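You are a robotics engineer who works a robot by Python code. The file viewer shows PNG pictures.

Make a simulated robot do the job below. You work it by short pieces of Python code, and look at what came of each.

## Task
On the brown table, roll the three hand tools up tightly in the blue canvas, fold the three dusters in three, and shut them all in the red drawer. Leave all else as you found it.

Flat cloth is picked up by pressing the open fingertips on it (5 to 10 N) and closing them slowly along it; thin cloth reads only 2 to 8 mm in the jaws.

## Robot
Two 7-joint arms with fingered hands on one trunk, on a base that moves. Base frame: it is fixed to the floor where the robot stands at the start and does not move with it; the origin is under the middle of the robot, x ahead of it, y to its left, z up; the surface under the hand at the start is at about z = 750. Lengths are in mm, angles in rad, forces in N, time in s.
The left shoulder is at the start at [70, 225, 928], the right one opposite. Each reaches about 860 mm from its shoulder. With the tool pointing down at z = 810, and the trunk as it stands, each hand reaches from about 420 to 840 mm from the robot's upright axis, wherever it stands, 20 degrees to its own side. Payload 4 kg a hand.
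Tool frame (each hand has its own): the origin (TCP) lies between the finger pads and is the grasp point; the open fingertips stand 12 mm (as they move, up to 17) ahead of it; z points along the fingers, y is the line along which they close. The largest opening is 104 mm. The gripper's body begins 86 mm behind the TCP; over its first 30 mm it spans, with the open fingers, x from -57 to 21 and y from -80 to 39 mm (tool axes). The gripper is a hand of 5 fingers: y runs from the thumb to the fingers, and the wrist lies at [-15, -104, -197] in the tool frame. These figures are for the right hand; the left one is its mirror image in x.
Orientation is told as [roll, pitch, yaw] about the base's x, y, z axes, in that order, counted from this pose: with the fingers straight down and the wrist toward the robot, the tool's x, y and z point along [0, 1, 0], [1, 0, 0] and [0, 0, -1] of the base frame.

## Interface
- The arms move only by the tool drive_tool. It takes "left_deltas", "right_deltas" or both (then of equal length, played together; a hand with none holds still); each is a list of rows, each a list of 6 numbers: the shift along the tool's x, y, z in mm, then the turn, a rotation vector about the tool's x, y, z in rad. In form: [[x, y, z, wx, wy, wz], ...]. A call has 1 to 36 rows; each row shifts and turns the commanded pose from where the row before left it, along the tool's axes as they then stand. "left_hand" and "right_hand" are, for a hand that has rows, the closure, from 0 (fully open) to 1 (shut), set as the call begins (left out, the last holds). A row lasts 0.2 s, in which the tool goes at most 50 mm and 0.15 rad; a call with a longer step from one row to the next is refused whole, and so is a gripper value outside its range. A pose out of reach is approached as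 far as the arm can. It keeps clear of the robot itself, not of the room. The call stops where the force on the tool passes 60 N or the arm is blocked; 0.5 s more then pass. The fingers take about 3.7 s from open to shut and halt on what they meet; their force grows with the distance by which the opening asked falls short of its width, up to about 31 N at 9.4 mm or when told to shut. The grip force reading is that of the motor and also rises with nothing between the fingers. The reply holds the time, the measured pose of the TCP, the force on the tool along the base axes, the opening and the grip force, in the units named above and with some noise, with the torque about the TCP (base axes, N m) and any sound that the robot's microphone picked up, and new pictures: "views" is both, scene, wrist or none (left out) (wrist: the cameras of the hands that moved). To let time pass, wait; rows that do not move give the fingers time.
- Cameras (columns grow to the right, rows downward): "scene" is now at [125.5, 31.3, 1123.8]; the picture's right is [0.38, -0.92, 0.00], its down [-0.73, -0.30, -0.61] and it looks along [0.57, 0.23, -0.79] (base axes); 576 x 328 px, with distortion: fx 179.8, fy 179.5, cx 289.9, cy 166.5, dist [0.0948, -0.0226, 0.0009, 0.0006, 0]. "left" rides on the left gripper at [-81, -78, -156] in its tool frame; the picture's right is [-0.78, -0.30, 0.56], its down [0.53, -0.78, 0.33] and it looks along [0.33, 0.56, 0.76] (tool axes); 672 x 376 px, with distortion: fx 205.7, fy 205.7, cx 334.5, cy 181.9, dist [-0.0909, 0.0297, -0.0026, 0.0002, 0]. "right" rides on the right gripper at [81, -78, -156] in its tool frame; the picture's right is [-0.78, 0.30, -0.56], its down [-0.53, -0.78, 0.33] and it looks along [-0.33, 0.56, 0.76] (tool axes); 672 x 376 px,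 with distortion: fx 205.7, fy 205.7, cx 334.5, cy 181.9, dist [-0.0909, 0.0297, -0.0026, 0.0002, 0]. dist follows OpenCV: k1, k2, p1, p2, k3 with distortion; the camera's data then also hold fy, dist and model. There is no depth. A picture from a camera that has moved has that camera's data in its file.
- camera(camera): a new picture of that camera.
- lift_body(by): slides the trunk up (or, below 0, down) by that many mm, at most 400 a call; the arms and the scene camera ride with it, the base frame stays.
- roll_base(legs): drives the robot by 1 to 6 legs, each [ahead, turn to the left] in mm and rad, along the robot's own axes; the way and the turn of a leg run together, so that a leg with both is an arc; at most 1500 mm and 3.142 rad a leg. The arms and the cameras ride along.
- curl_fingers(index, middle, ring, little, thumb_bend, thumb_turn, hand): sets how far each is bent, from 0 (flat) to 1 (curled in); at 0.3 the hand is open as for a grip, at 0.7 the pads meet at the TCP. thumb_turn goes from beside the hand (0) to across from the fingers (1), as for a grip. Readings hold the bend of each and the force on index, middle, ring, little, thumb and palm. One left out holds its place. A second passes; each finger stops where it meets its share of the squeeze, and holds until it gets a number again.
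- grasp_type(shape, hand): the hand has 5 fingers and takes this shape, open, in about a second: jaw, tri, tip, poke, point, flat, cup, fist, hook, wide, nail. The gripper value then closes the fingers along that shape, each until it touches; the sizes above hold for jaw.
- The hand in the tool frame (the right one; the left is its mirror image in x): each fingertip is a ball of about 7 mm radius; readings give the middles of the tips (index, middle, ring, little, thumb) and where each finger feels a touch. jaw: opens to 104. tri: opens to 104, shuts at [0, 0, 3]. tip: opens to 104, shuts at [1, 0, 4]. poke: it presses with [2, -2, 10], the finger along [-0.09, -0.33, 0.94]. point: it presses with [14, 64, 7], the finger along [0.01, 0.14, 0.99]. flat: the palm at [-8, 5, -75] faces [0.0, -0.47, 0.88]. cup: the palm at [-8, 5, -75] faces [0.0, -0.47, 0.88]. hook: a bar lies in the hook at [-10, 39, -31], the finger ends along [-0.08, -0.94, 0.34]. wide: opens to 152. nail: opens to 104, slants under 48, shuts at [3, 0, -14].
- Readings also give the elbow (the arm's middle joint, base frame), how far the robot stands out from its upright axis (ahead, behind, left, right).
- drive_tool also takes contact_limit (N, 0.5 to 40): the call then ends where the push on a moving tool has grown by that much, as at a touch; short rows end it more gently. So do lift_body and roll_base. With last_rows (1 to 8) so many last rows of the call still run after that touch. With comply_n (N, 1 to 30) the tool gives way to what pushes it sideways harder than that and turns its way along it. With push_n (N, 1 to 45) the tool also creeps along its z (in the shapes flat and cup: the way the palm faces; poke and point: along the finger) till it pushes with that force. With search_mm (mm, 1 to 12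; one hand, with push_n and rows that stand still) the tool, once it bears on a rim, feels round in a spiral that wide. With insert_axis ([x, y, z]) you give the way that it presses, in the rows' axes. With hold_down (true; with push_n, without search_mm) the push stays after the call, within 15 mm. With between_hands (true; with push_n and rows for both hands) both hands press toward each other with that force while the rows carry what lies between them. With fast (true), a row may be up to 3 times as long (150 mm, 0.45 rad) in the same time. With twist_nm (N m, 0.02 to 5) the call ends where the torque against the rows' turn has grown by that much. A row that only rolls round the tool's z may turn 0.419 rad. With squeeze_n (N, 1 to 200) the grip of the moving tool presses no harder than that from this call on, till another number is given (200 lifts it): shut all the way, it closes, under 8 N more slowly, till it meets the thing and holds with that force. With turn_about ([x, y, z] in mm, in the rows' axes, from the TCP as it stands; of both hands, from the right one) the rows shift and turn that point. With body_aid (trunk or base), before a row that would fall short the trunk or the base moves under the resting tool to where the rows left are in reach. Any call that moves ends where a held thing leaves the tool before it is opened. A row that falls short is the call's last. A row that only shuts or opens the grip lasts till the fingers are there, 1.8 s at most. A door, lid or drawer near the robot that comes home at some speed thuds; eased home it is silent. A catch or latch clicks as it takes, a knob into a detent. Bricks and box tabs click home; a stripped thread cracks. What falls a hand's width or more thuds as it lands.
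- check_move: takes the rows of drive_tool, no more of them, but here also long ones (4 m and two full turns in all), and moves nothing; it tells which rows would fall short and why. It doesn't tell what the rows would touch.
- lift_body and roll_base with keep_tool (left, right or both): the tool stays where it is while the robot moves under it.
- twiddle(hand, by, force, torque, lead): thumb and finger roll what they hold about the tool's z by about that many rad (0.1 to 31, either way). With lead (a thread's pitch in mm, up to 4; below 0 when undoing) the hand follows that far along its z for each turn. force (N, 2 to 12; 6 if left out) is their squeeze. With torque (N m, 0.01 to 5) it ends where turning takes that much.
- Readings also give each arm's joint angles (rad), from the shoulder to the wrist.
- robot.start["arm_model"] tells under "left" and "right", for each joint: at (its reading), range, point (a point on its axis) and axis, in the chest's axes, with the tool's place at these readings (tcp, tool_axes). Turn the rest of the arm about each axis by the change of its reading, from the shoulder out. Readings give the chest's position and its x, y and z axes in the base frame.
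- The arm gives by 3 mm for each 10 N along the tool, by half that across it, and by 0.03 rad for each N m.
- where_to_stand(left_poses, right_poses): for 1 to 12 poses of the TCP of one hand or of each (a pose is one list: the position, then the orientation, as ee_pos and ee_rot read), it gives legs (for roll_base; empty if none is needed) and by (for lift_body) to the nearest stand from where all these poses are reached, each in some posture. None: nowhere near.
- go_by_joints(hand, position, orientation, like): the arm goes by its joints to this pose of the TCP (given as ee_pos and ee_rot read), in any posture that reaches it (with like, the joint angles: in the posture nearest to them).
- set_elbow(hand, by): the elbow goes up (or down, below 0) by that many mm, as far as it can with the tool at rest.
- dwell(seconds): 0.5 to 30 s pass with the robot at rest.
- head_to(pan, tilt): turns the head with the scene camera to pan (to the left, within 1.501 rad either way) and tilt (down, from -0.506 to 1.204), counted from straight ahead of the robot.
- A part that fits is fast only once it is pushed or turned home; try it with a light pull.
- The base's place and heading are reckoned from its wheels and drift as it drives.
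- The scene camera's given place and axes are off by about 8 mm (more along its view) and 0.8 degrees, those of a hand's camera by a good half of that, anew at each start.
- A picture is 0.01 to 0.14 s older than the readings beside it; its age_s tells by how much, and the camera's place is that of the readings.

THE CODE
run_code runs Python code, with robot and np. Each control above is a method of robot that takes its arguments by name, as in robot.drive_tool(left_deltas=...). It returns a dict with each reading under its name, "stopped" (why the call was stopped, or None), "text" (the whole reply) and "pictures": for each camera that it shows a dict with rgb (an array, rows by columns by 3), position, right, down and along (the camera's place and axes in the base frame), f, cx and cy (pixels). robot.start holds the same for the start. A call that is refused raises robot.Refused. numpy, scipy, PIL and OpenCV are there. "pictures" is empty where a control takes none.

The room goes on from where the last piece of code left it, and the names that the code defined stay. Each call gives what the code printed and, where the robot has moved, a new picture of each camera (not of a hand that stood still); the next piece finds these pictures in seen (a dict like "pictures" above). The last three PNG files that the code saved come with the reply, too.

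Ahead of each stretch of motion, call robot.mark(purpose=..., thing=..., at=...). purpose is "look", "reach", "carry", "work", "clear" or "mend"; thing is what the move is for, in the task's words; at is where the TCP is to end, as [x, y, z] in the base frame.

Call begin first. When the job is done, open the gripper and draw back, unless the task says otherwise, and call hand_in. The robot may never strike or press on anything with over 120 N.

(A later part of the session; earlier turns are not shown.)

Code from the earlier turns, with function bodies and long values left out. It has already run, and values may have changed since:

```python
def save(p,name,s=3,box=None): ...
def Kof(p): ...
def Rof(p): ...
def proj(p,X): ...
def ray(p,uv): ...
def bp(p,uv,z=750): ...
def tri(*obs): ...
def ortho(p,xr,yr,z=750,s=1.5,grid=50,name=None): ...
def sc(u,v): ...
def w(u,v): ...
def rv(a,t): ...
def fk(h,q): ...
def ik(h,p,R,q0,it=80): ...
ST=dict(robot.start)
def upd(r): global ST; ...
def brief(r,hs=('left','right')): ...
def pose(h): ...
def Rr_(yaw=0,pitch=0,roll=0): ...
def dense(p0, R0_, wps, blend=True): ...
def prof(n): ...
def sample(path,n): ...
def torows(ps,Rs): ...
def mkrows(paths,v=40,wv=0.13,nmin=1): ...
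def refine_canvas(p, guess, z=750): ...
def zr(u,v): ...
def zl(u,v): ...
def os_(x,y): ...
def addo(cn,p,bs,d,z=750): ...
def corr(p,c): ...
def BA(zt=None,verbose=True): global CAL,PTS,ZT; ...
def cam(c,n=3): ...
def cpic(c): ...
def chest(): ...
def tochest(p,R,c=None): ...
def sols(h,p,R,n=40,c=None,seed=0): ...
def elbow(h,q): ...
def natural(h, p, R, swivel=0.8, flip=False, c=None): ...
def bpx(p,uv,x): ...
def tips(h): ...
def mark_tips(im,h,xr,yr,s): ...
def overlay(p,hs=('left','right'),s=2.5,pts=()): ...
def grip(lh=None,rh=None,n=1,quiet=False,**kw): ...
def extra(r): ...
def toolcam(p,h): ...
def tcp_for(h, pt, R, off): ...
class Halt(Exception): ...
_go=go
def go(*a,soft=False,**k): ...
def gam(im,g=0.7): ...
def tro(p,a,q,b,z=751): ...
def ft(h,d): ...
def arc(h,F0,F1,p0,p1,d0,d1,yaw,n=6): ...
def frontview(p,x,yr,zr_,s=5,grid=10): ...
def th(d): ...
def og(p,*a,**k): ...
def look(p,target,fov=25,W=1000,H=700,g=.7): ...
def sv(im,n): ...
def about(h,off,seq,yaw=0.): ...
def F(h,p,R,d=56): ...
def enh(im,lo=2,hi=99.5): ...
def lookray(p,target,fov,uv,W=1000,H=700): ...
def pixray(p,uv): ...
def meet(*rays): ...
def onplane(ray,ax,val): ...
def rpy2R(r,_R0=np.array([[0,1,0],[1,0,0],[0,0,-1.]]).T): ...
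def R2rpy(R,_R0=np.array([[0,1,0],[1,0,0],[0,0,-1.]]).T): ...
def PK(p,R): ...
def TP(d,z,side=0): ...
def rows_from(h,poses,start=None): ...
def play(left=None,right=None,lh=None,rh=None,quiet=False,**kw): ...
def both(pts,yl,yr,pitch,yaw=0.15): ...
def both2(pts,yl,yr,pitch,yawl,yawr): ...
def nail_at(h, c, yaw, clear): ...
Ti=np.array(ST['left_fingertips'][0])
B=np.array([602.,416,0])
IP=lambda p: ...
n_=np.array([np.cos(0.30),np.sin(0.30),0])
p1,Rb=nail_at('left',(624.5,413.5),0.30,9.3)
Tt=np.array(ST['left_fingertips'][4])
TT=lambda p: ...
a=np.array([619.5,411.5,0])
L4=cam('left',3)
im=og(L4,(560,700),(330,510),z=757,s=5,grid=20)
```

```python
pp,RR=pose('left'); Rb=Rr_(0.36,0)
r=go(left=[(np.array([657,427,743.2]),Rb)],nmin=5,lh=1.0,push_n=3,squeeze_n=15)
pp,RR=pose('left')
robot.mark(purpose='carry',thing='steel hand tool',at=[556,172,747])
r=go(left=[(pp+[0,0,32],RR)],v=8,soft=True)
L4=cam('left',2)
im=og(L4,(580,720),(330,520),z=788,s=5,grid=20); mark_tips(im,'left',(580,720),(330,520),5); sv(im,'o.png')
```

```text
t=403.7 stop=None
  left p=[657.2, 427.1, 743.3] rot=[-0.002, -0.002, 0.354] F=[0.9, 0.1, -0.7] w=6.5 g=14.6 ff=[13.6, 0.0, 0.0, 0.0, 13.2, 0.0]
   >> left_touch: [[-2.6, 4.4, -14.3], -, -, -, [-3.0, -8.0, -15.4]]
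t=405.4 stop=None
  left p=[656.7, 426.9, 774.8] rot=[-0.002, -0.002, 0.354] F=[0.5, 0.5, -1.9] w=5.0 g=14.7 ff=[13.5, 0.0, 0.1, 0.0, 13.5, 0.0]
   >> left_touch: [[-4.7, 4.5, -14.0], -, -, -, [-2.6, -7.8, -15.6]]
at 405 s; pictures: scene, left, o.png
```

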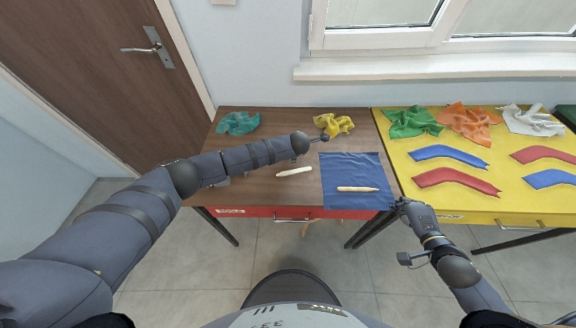

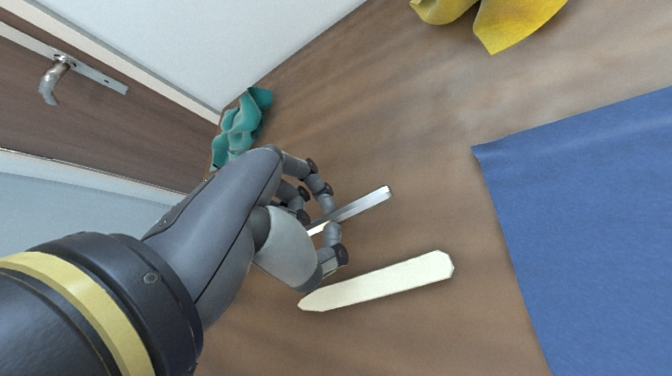

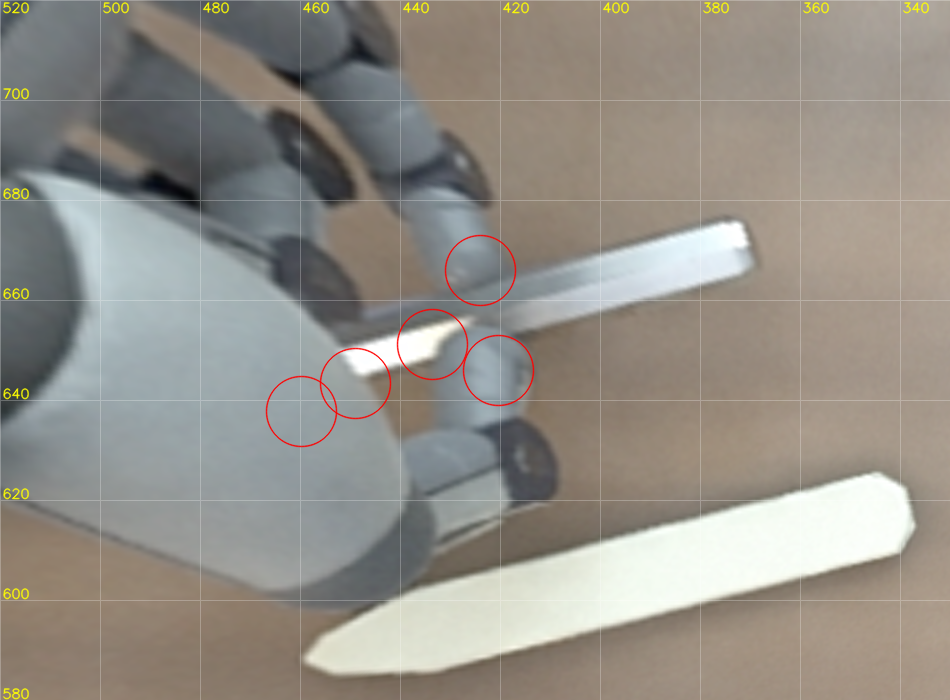

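```python
Rp_=Rr_(0.11,0)
W=[((590,260,790),Rr_(0.15,0)),((568,166,775),Rp_),((568,166,746.5),Rp_)]
go(left=W,check=True)
r=go(left=W[:2],v=35,soft=True,quiet=True)
r=go(left=W[2:],v=8,soft=True)
robot.mark(purpose='work',thing='steel hand tool',at=[535,178,752])
pp,RR=pose('left')
r=go(left=[(pp+[6,0,1],RR)],nmin=4,lh=0.78,squeeze_n=200,quiet=True)
L4=cam('left',3); R4=cam('right',3)
print(tips('left').round(1),ST['left_fingertips'])
im=og(L4,(490,630),(70,270),z=759,s=5,grid=20); mark_tips(im,'left',(490,630),(70,270),5); sv(im,'o.png')
sv(look(R4,(545,170,765),40),'r.png')
```

```text
12 rows: left hand would fall short: row 8, 9, 10, 12 (row 8: the arm would meet the robot's body; short by 11.0 mm and 0.0 rad; no clear posture reaches the last pose from here; it does with the tool turned by [-0.524, -0.052, 0.0] rad about the base axes; with body_aid the robot looks for a place from which the rows are in reach)
left fingertips at the last pose, as now bent (base frame): [[578.0, 161.0, 759.0], [565.0, 173.0, 804.0], [561.0, 190.0, 811.0], [559.0, 202.0, 817.0], [556.0, 161.0, 761.0]]
t=407.9 stop=None
  left p=[583.1, 229.9, 787.6] rot=[0.002, 0.0, 0.14] F=[0.5, 0.8, -0.2] w=5.0 g=15.1 ff=[13.8, 0.0, 0.0, 0.1, 13.7, 0.0]
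   >> left_touch: [[-4.5, 4.2, -14.2], -, -, -, [-4.1, -8.3, -15.2]]
   >> left hand out of reach, approached as far as the arm can: row 2 (row 2: the arm would meet the robot's body; short by 7.0 mm and 0.0 rad)
[[607.7 228.7 801.1]
 [583.8 236.3 836. ]
 [578.9 252.5 845.8]
 [576.  264.  852. ]
 [568.9 222.6 803.6]] [[-2.9, 19.2, -13.0], [8.0, -3.4, -47.9], [24.8, -6.0, -57.7], [36.6, -7.3, -63.8], [-3.5, -20.1, -15.5]]
at 409 s; pictures: scene, left, o.png, r.png
```

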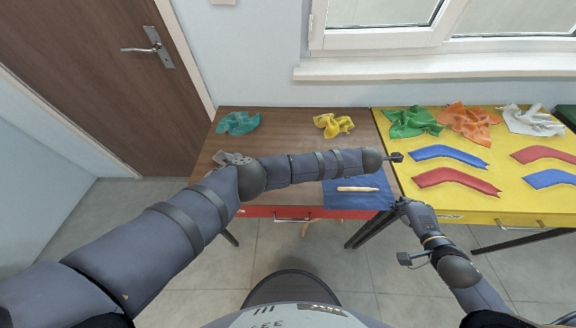

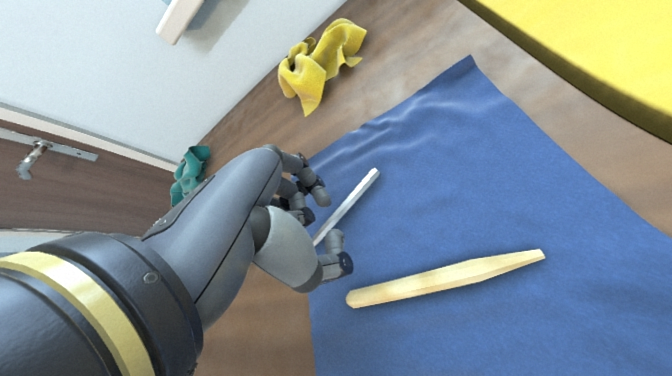

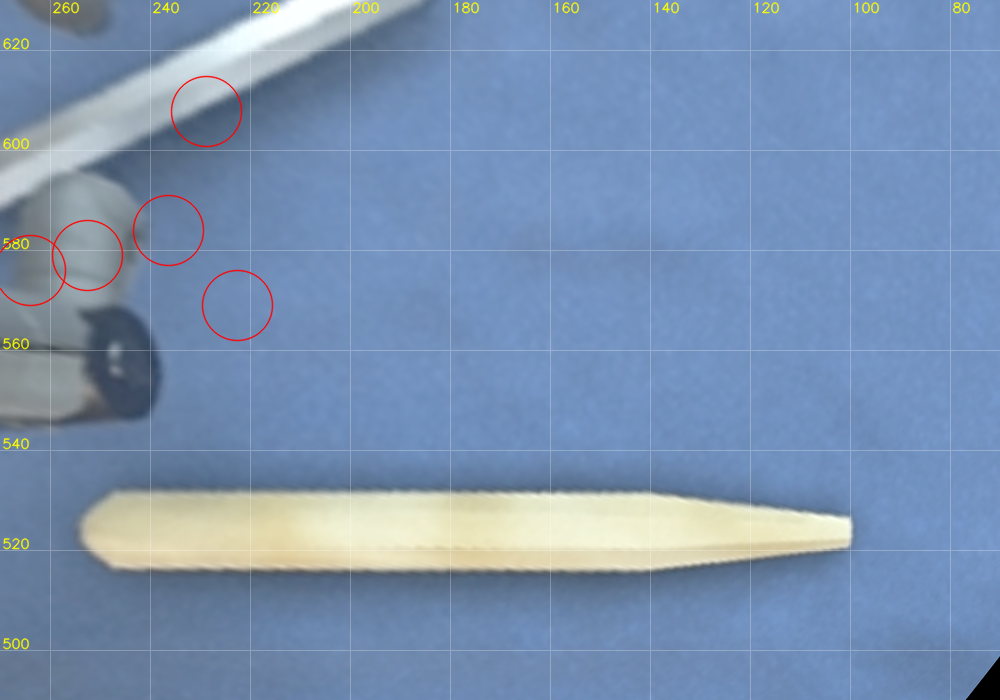

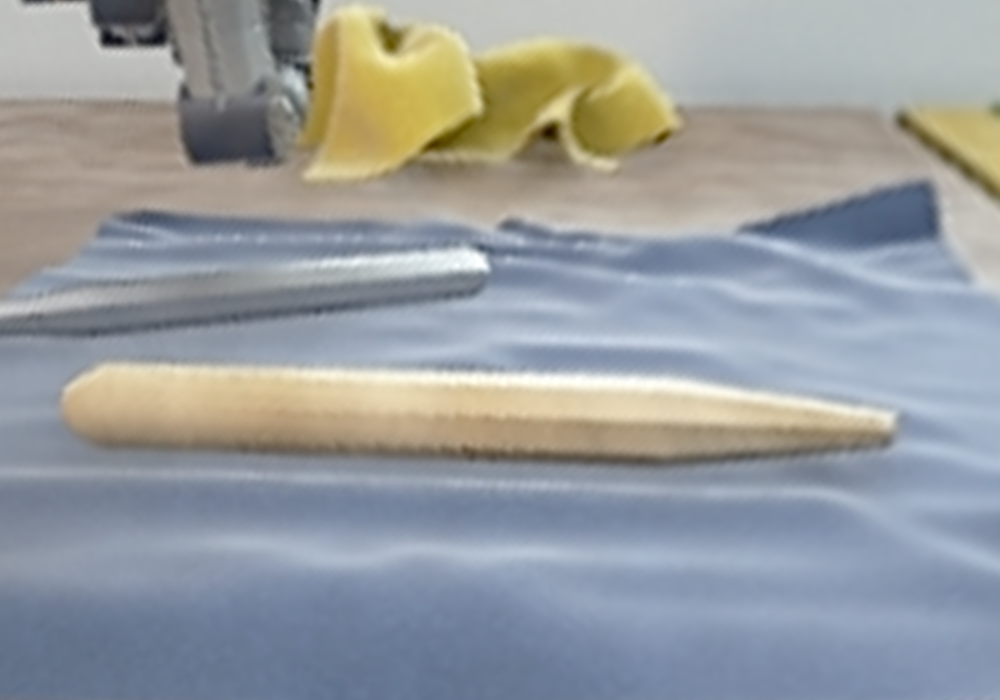

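```python
def sgo(left=None,right=None,**k):
    import io,contextlib
    with contextlib.redirect_stdout(io.StringIO()):
        c=_go(left=left,right=right,check=True,**{a:k[a] for a in('v','wv','nmin','blend') if a in k})
    if 'every row is in reach' not in c['text']:
        print(c['text'].split('\n')[0]); raise Halt('not in reach')
    return go(left=left,right=right,**k)
robot.mark(purpose='clear',thing='blue canvas',at=[430,60,790])
pr,RR=pose('right')
r=go(right=[(pr+[-3,0,0],RR)],nmin=4,rh=0.75,squeeze_n=200,soft=True,quiet=True)
r=sgo(left=[((560,420,830),Rr_(-0.3,-0.1)),((500,540,830),Rr_(-0.6,-0.4))],right=[(pr+[-28,-4,2],RR),(pr+[-20,10,60],Rr_(0.1,-0.45)),((570,190,815),Rr_(0.4,0))],v=40,soft=True)
robot.mark(purpose='reach',thing='steel hand tool',at=[610,232,747])
r=upd(robot.grasp_type(shape='nail',hand='right'))
R4=cam('right',3); S=cam('scene',3)
sv(og(R4,(490,690),(120,340),z=759,s=4,grid=20),'o.png')
sv(og(S,(420,800),(0,560),z=757,s=2,grid=50),'o2.png')
```

```text
t=413.7 stop=None
  left p=[499.2, 540.1, 830.4] rot=[0.002, -0.403, -0.604] F=[1.2, -0.5, 0.6] w=22.9 g=0.0 ff=[0.0, 0.1, 0.0, 0.1, 0.1, 0.0]
  right p=[570.3, 189.4, 815.7] rot=[0.0, 0.002, 0.398] F=[0.0, -0.9, -0.9] w=26.7 g=0.0 ff=[0.0, 0.0, 0.1, 0.1, 0.0, 0.0]
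at 415 s; pictures: scene, right, left, o.png, o2.png
```

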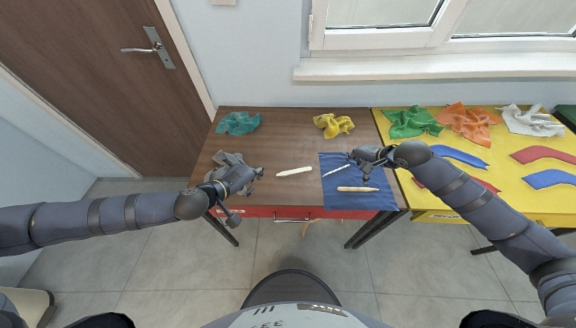

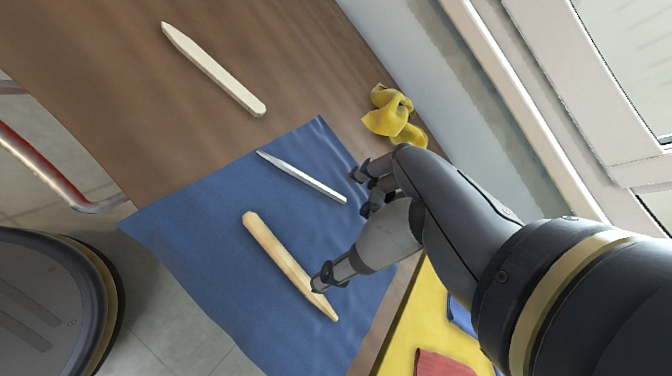

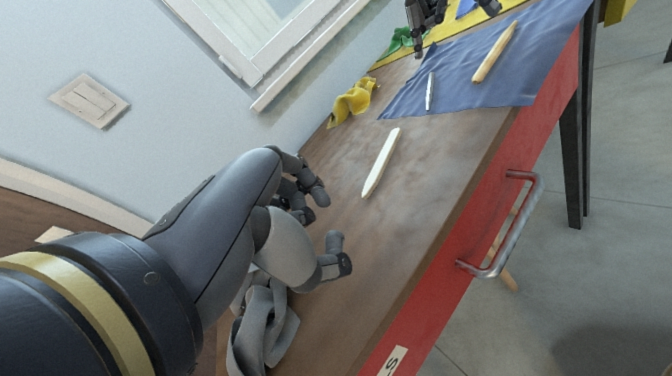

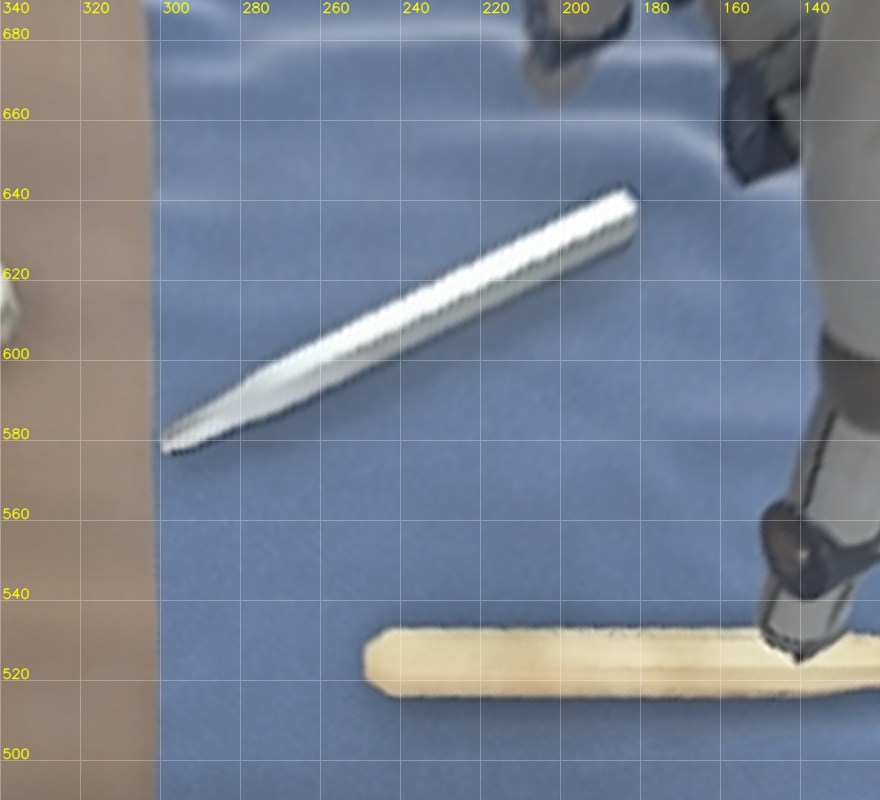

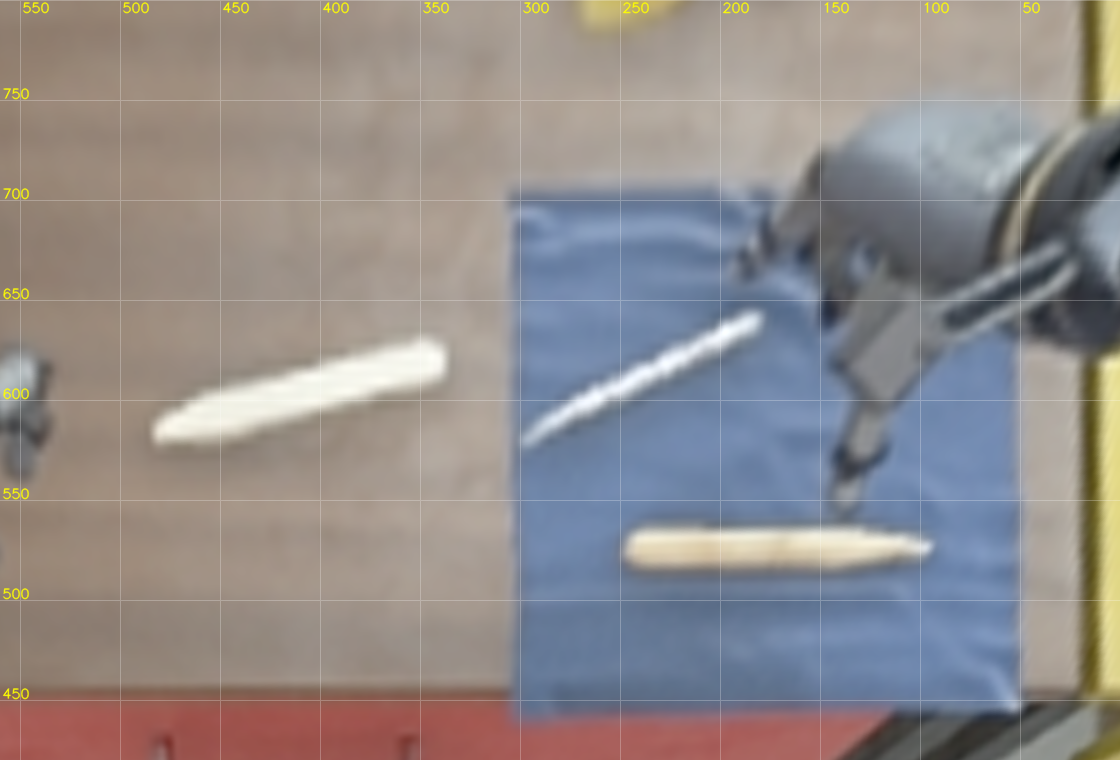

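```python
r=sgo(right=[((609,234,790),Rr_(0.457,0))],nmin=13,rh=0.76,quiet=True)
wp=nail_at('right',(609.5,236),0.457,2.3)
r=sgo(right=[wp],v=12)
print(tips('right').round(1))
r=grip(rh=1.0,n=3,squeeze_n=15)
pp,RR=pose('right')
robot.mark(purpose='carry',thing='steel hand tool',at=[568,168,747])
r=go(right=[(pp+[0,0,16],RR)],v=6,soft=True)
R4=cam('right',2); L4=cam('left',2)
im=og(R4,(490,690),(120,340),z=775,s=4,grid=20); mark_tips(im,'right',(490,690),(120,340),4); sv(im,'o.png')
sv(look(L4,(600,240,765),30),'l.png')
```

```text
t=419.0 stop=None
  right p=[611.2, 234.2, 745.6] rot=[0.0, 0.0, 0.455] F=[-2.0, -1.7, -0.8] w=25.7 g=0.1 ff=[0.1, 0.0, 0.1, 0.1, 0.0, 0.0]
[[627.7 244.8 760. ]
 [611.4 224.9 793.3]
 [616.1 208.7 801. ]
 [619.6 197.6 807.7]
 [591.  227.1 760.2]]
t=421.1 stop=None
  right p=[611.0, 234.2, 746.9] rot=[0.0, -0.002, 0.455] F=[-2.2, -1.7, 1.6] w=5.3 g=15.0 ff=[14.2, 0.0, 0.0, 0.0, 14.8, 0.1]
   >> left_mean force: [1.24, -0.31, 0.51]
   >> right_mean force: [-1.7, -1.54, 0.06]
   >> right_touch: [[-0.1, 3.6, -8.2], -, -, -, [-1.1, -8.1, -9.1]]
t=422.3 stop=None
  right p=[611.0, 233.8, 761.5] rot=[0.0, -0.002, 0.455] F=[-0.8, -0.2, -1.4] w=5.0 g=15.1 ff=[12.5, 0.0, 0.0, 0.0, 12.1, 0.0]
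   >> right_touch: [[-0.2, 4.2, -8.2], -, -, -, [-0.9, -7.7, -7.9]]
at 422 s; pictures: scene, right, o.png, l.png
```

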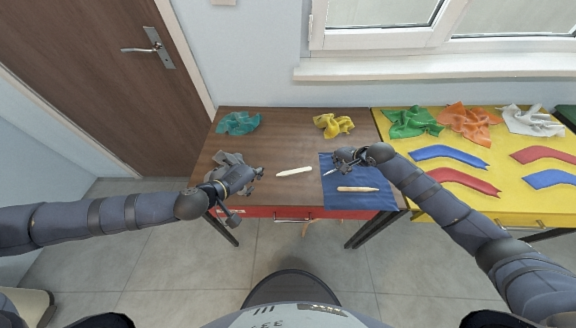

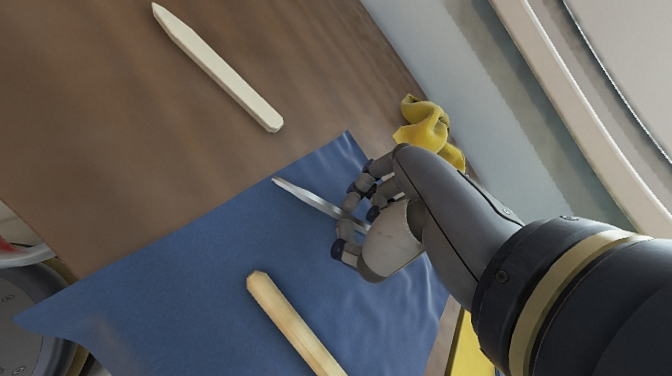

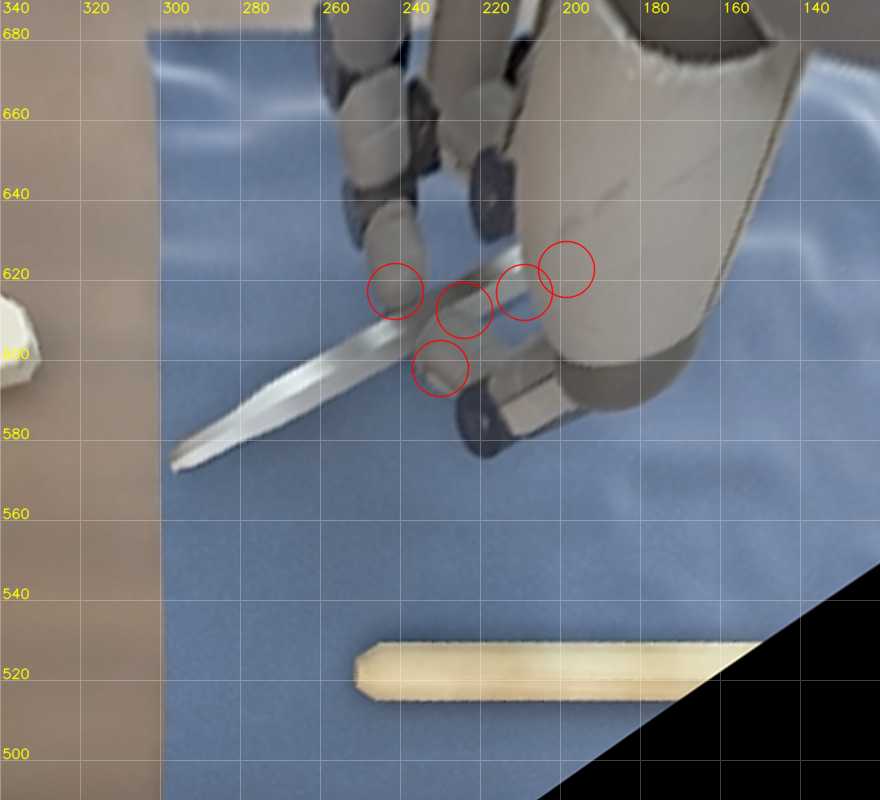

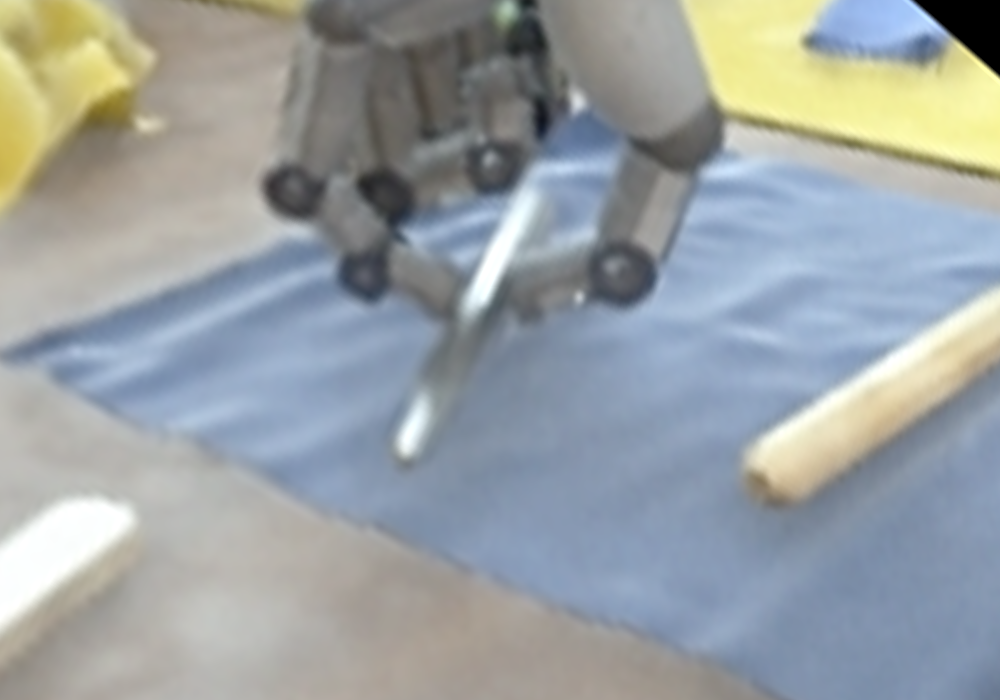

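```python
OP=np.array([-0.5,-1.8,-8.5]); Rq=Rr_(-0.05,0.28)
PP=lambda p,R=Rq:(tcp_for('right',p,R,OP),R)
r=sgo(right=[PP((575,195,782),Rr_(0.15,0.15)),PP((555,169,775)),PP((555,169,760.5))],v=14,soft=True)
pp,RR=pose('right')
r=go(right=[(pp+[4,0,2],RR)],nmin=4,rh=0.83,squeeze_n=200,soft=True)
R4=cam('right',2); L4=cam('left',3)
print(tips('right').round(1),ST['right_fingertips'])
im=og(R4,(480,640),(80,280),z=759,s=5,grid=20); mark_tips(im,'right',(480,640),(80,280),5); sv(im,'o.png')
sv(look(L4,(545,180,765),25),'l.png')
```

```text
t=424.7 stop=None
  right p=[555.0, 169.3, 752.2] rot=[-0.002, 0.281, -0.045] F=[-1.2, 0.3, -0.4] w=5.0 g=14.5 ff=[12.4, 0.0, 0.0, 0.0, 12.1, 0.1]
   >> right_touch: [[0.5, 4.4, -7.5], -, -, -, [-0.9, -7.9, -7.9]]
t=426.4 stop=None
  right p=[558.6, 169.5, 753.7] rot=[-0.002, 0.281, -0.044] F=[-1.6, 1.0, -0.3] w=18.6 g=0.0 ff=[0.1, 0.0, 0.1, 0.0, 0.0, 0.0]
[[579.1 171.6 762.8]
 [567.9 159.8 799.4]
 [566.3 143.9 809.4]
 [566.  132.7 815.7]
 [546.9 172.9 773.3]] [[3.0, 17.1, -14.4], [-9.4, -3.3, -46.6], [-25.3, -7.0, -55.9], [-36.6, -8.5, -62.0], [2.9, -16.8, -15.6]]
at 426 s; pictures: scene, right, o.png, l.png
```

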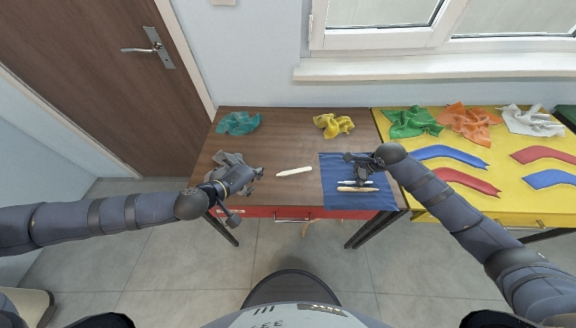

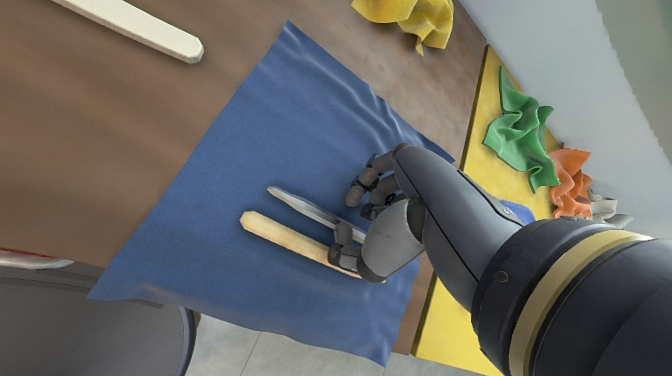

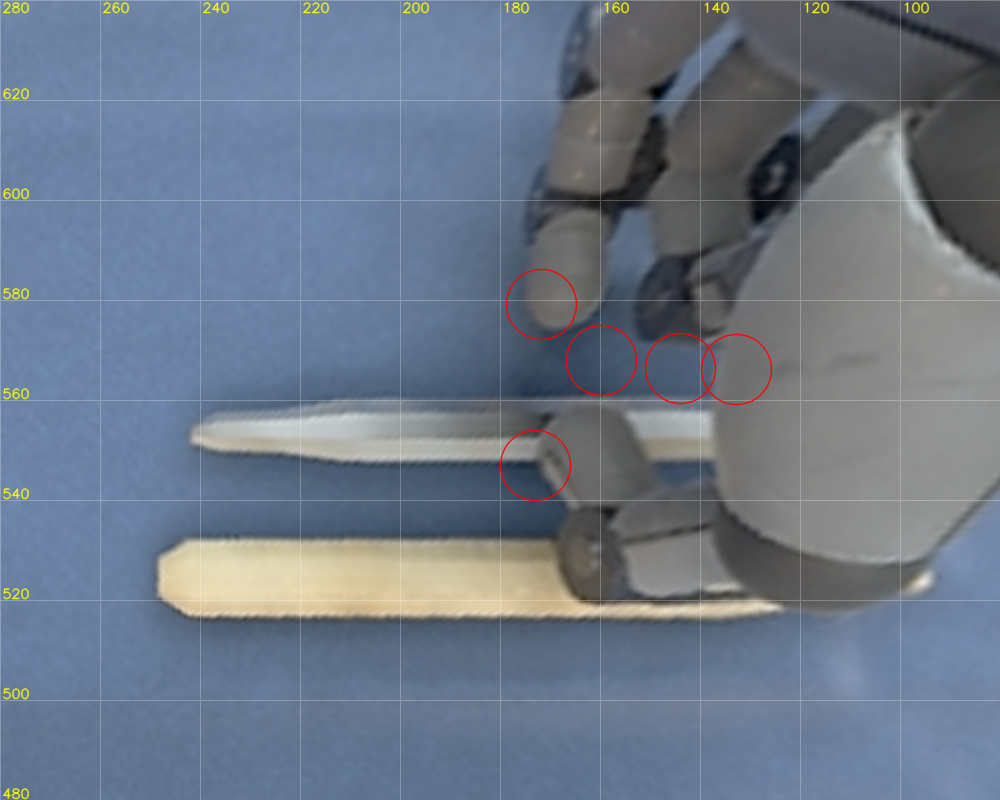

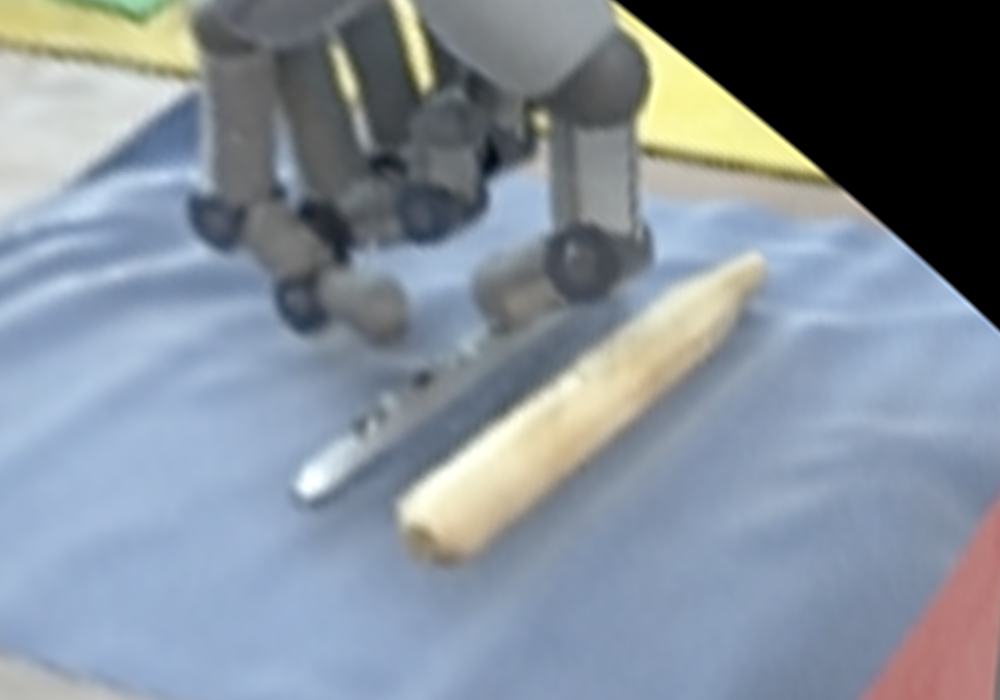

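```python
robot.mark(purpose='work',thing='steel hand tool',at=[525,168,756])
Rq2=Rr_(0,0.3); Ti=np.array([3,27.5,-14.])
IP=lambda p,R=Rq2:(tcp_for('right',p,R,Ti),R)
r=go(right=[IP((578,170,765))],nmin=5,rh=0.62,quiet=True)
Ti=np.array(ST['right_fingertips'][0]); print(Ti)
r=sgo(right=[IP((573,170,761.5)),IP((552.5,170,761.5))],v=5)
print(tips('right').round(1))
robot.mark(purpose='reach',thing='bone hand tool',at=[606,410,745])
r=sgo(right=[IP((560,170,766)),IP((565,175,800)),((595,370,810),Rr_(0.25,0))],v=35,rh=0.69)
R4=cam('right',3); L4=cam('left',3); S=cam('scene',3)
sv(og(R4,(540,680),(320,520),z=757,s=5,grid=20),'o.png')
sv(og(S,(420,740),(0,520),z=759,s=2,grid=50),'o2.png')
```

```text
[  1.5  27.2 -13.8]
t=429.7 stop=None
  right p=[522.6, 168.1, 756.7] rot=[-0.004, 0.305, 0.0] F=[-0.3, 0.4, 0.2] w=39.7 g=0.1 ff=[0.3, 0.0, 0.0, 0.0, 0.0, 0.1]
[[552.7 169.7 761.7]
 [533.5 158.9 802.2]
 [532.7 143.  812.2]
 [533.2 131.7 818.5]
 [501.1 170.1 778.8]]
t=432.5 stop=None
  right p=[593.9, 370.5, 811.4] rot=[0.003, -0.002, 0.251] F=[-2.2, -0.4, -0.7] w=32.2 g=0.1 ff=[0.0, 0.1, 0.1, 0.0, 0.0, 0.1]
at 432 s; pictures: scene, right, o.png, o2.png
```

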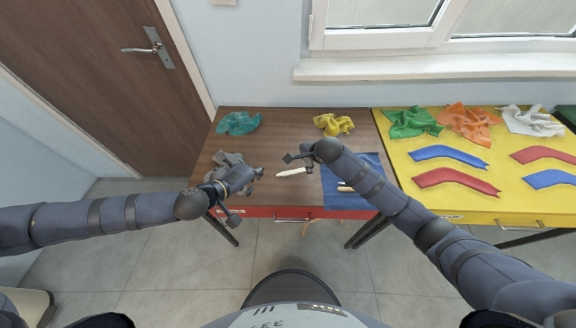

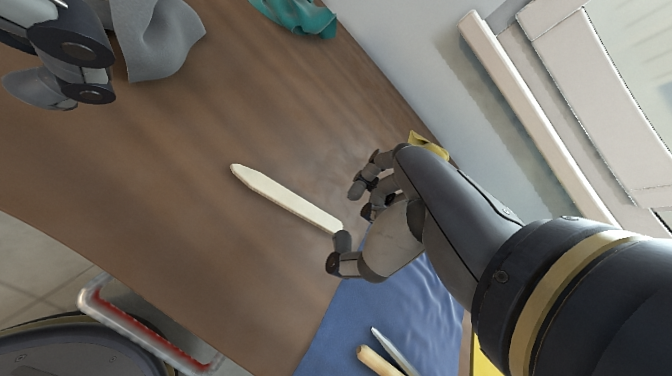

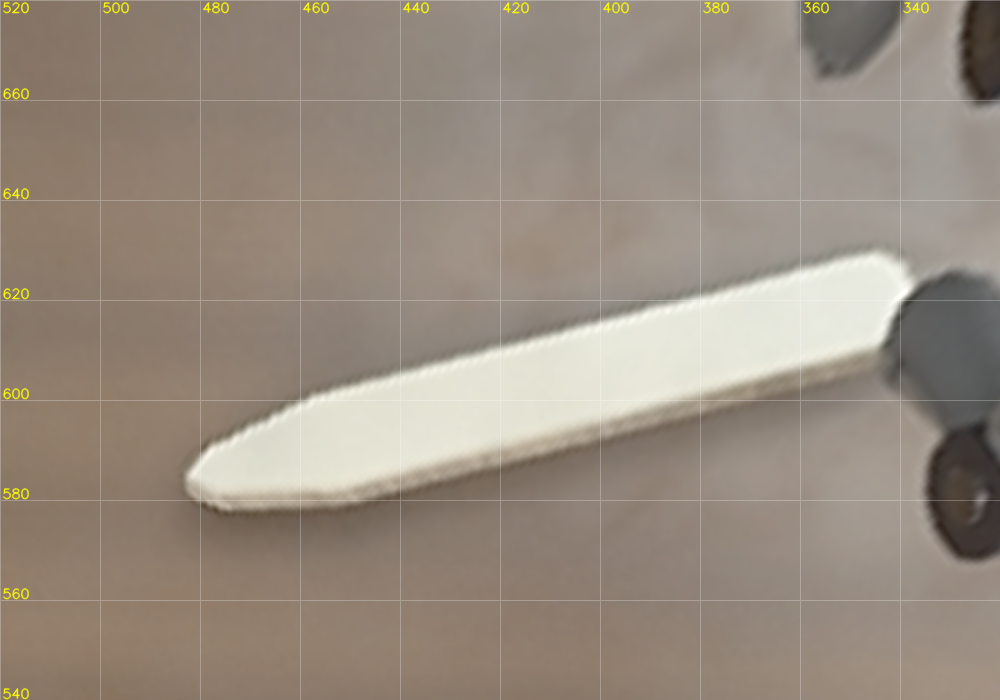

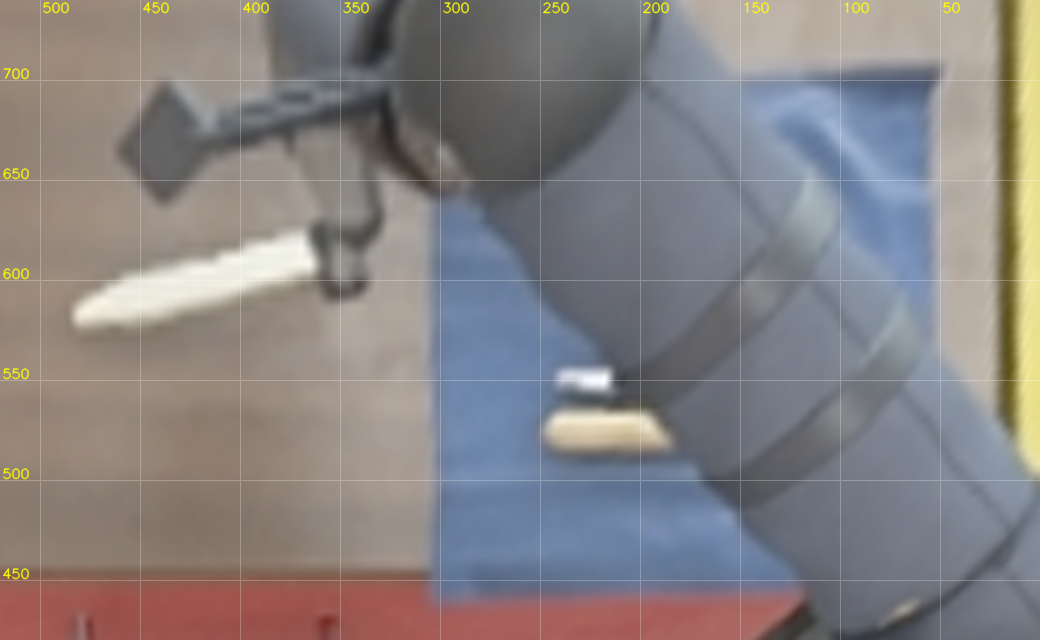

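```python
sv(og(R4,(490,600),(120,280),z=759,s=6,grid=10),'o.png')
sv(look(L4,(535,200,760),18),'l.png')
```

```text
at 432 s; pictures: o.png, l.png
```

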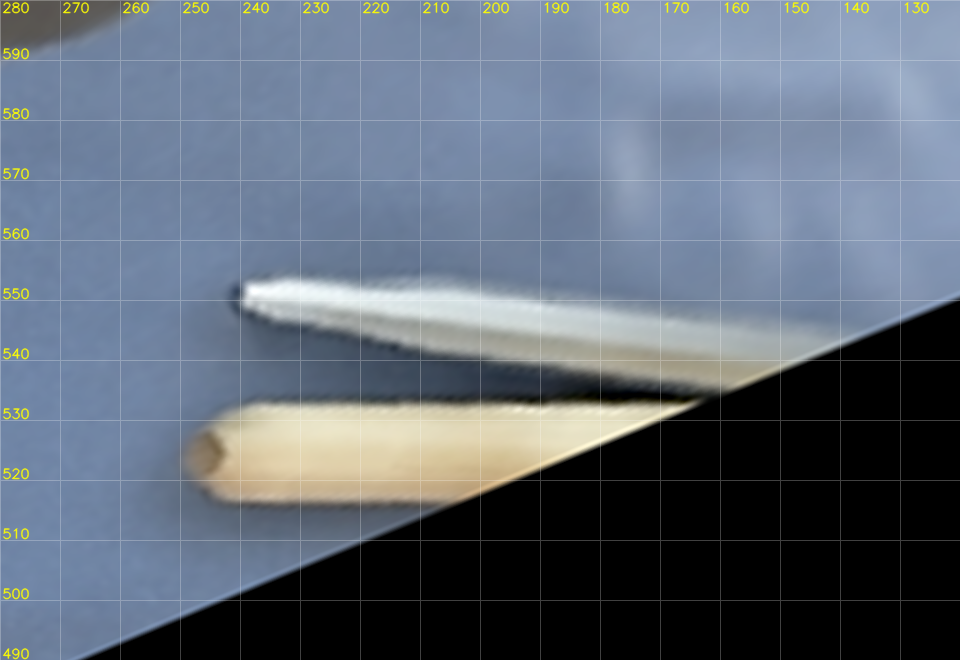

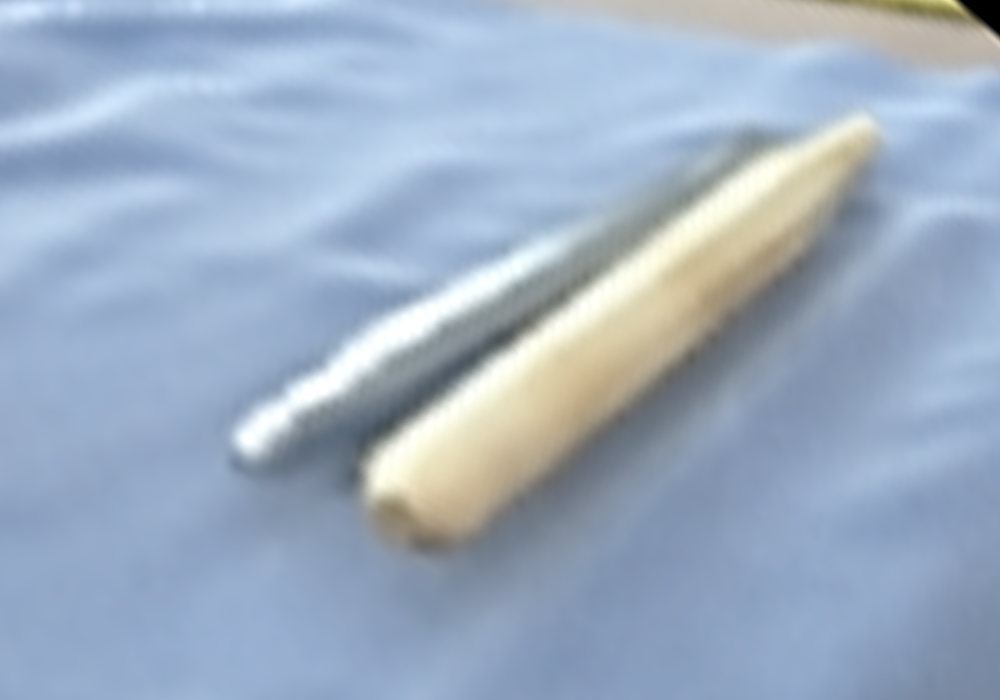

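```python
wp=nail_at('right',(604.3,403),0.245,3)
r=sgo(right=[(wp[0]+[0,0,25],wp[1]),wp],v=18,quiet=True)
pp,RR=pose('right')
r=go(right=[(np.array([pp[0],pp[1],743.5]),RR)],nmin=3,push_n=3,quiet=True)
r=grip(rh=1.0,n=3,push_n=3,squeeze_n=10)
pp,RR=pose('right')
robot.mark(purpose='carry',thing='bone hand tool',at=[533,168,762])
r=go(right=[(pp+[0,0,32],RR)],v=8,soft=True)
Rq=Rr_(0,0)
r=sgo(right=[((560,260,795),Rr_(0.08,0)),((534,167,780),Rq)],v=35,soft=True)
R4=cam('right',3); L4=cam('left',3)
im=og(R4,(480,600),(90,280),z=793,s=5,grid=20); mark_tips(im,'right',(480,600),(90,280),5); sv(im,'o.png')
sv(look(L4,(535,190,775),20),'l.png')
```

```text
t=437.1 stop=None
  right p=[605.2, 401.1, 741.9] rot=[0.007, -0.005, 0.251] F=[-0.7, -1.9, 3.5] w=15.8 g=9.6 ff=[13.9, 0.0, 0.1, 0.2, 12.3, 0.0]
   >> left_mean force: [0.34, -0.16, 0.67]
   >> right_mean force: [-0.28, -2.2, 2.98]
   >> right_touch: [[0.7, 11.5, -8.4], -, -, -, [0.6, -11.6, -9.8]]
t=438.6 stop=None
  right p=[605.0, 400.6, 770.8] rot=[0.005, 0.0, 0.251] F=[-1.2, -1.3, -3.5] w=14.9 g=9.6 ff=[9.5, 0.0, 0.0, 0.0, 9.4, 0.1]
   >> right_touch: [[1.3, 8.6, -10.6], -, -, -, [0.8, -11.3, -11.4]]
t=440.8 stop=None
  right p=[533.4, 166.4, 781.1] rot=[-0.005, 0.0, -0.002] F=[-2.4, 0.4, -1.0] w=14.9 g=10.1 ff=[9.4, 0.1, 0.0, 0.1, 9.3, 0.0]
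   >> right_touch: [[0.8, 8.6, -11.4], -, -, -, [0.4, -11.3, -10.5]]
at 441 s; pictures: scene, right, o.png, l.png
```

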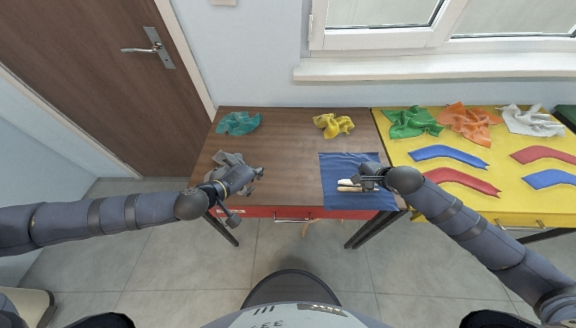

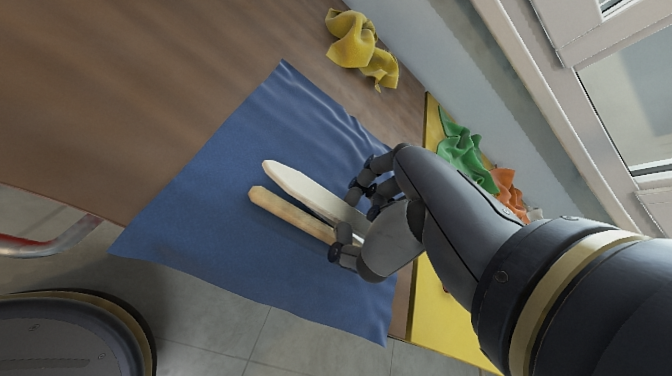

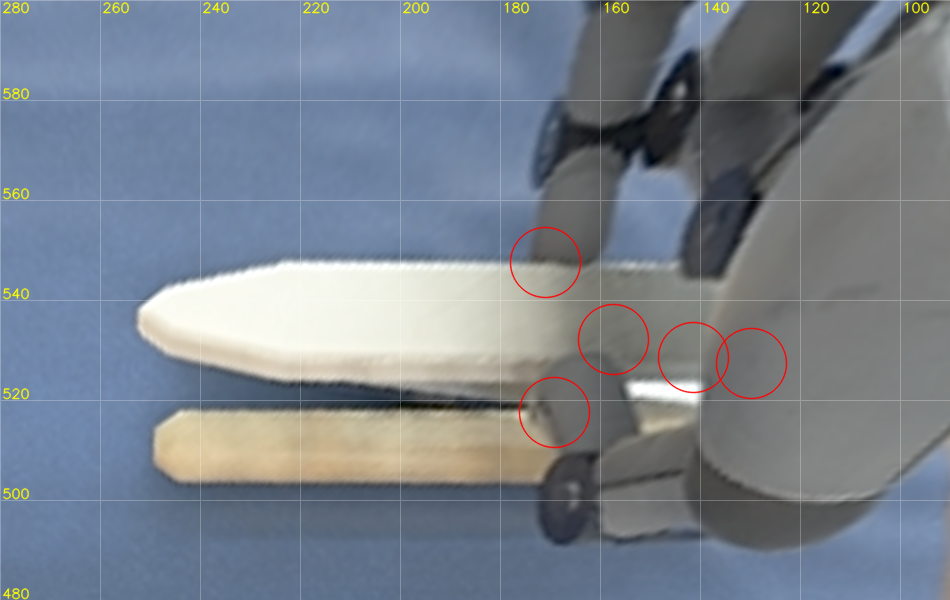

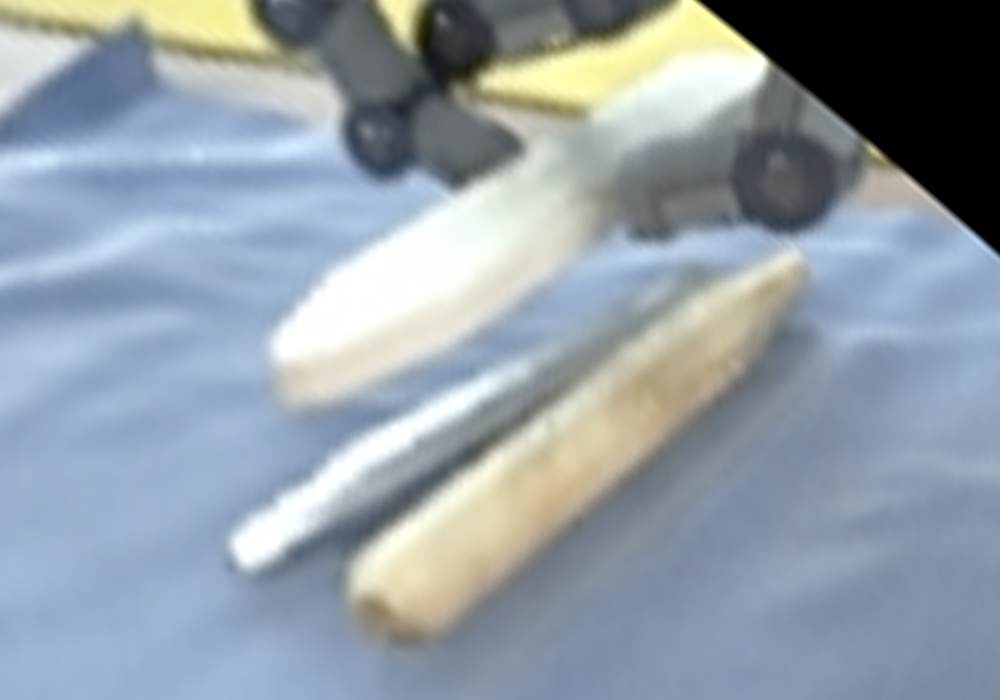

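```python
Rq=Rr_(0,0.1)
r=go(right=[((532.5,165,761.3),Rq)],v=6,soft=True)
robot.mark(purpose='clear',thing='bone hand tool',at=[470,70,800])
pp,RR=pose('right')
r=go(right=[(pp+[0,0,1.5],RR)],nmin=4,rh=0.66,squeeze_n=200,soft=True,quiet=True)
r=sgo(right=[(pp+[0,0,35],RR),((470,70,815),Rr_(0.1,-0.5))],left=[((455,330,830),Rr_(-0.4,-0.6))],v=35,soft=True)
robot.mark(purpose='reach',thing='blue canvas corners',at=[455,290,757])
r=upd(robot.grasp_type(shape='jaw',hand='right')); r=upd(robot.grasp_type(shape='jaw',hand='left'))
R4=cam('right',3); L4=cam('left',3); S=cam('scene',4)
sv(og(S,(400,740),(0,400),z=757,s=2.5,grid=50),'o2.png')
sv(look(L4,(520,180,760),50),'l.png')
sv(look(R4,(520,180,760),60),'r.png')
```

```text
t=442.2 stop=None
  right p=[532.8, 165.9, 760.8] rot=[0.0, 0.096, -0.002] F=[-2.0, -1.1, 0.2] w=14.9 g=9.4 ff=[9.4, 0.0, 0.0, 0.0, 9.4, 0.1]
   >> right_touch: [[1.0, 9.5, -10.7], -, -, -, [2.2, -10.7, -11.4]]
t=446.2 stop=None
  left p=[455.8, 330.1, 830.5] rot=[-0.002, -0.592, -0.393] F=[1.2, 0.7, -0.6] w=22.9 g=0.1 ff=[0.1, 0.0, 0.0, 0.1, 0.0, 0.1]
  right p=[470.1, 69.4, 815.4] rot=[0.0, -0.497, 0.098] F=[0.1, -0.6, 0.0] w=35.3 g=0.1 ff=[0.1, 0.0, 0.0, 0.0, 0.0, 0.1]
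at 452 s; pictures: scene, right, left, o2.png, l.png, r.png
```

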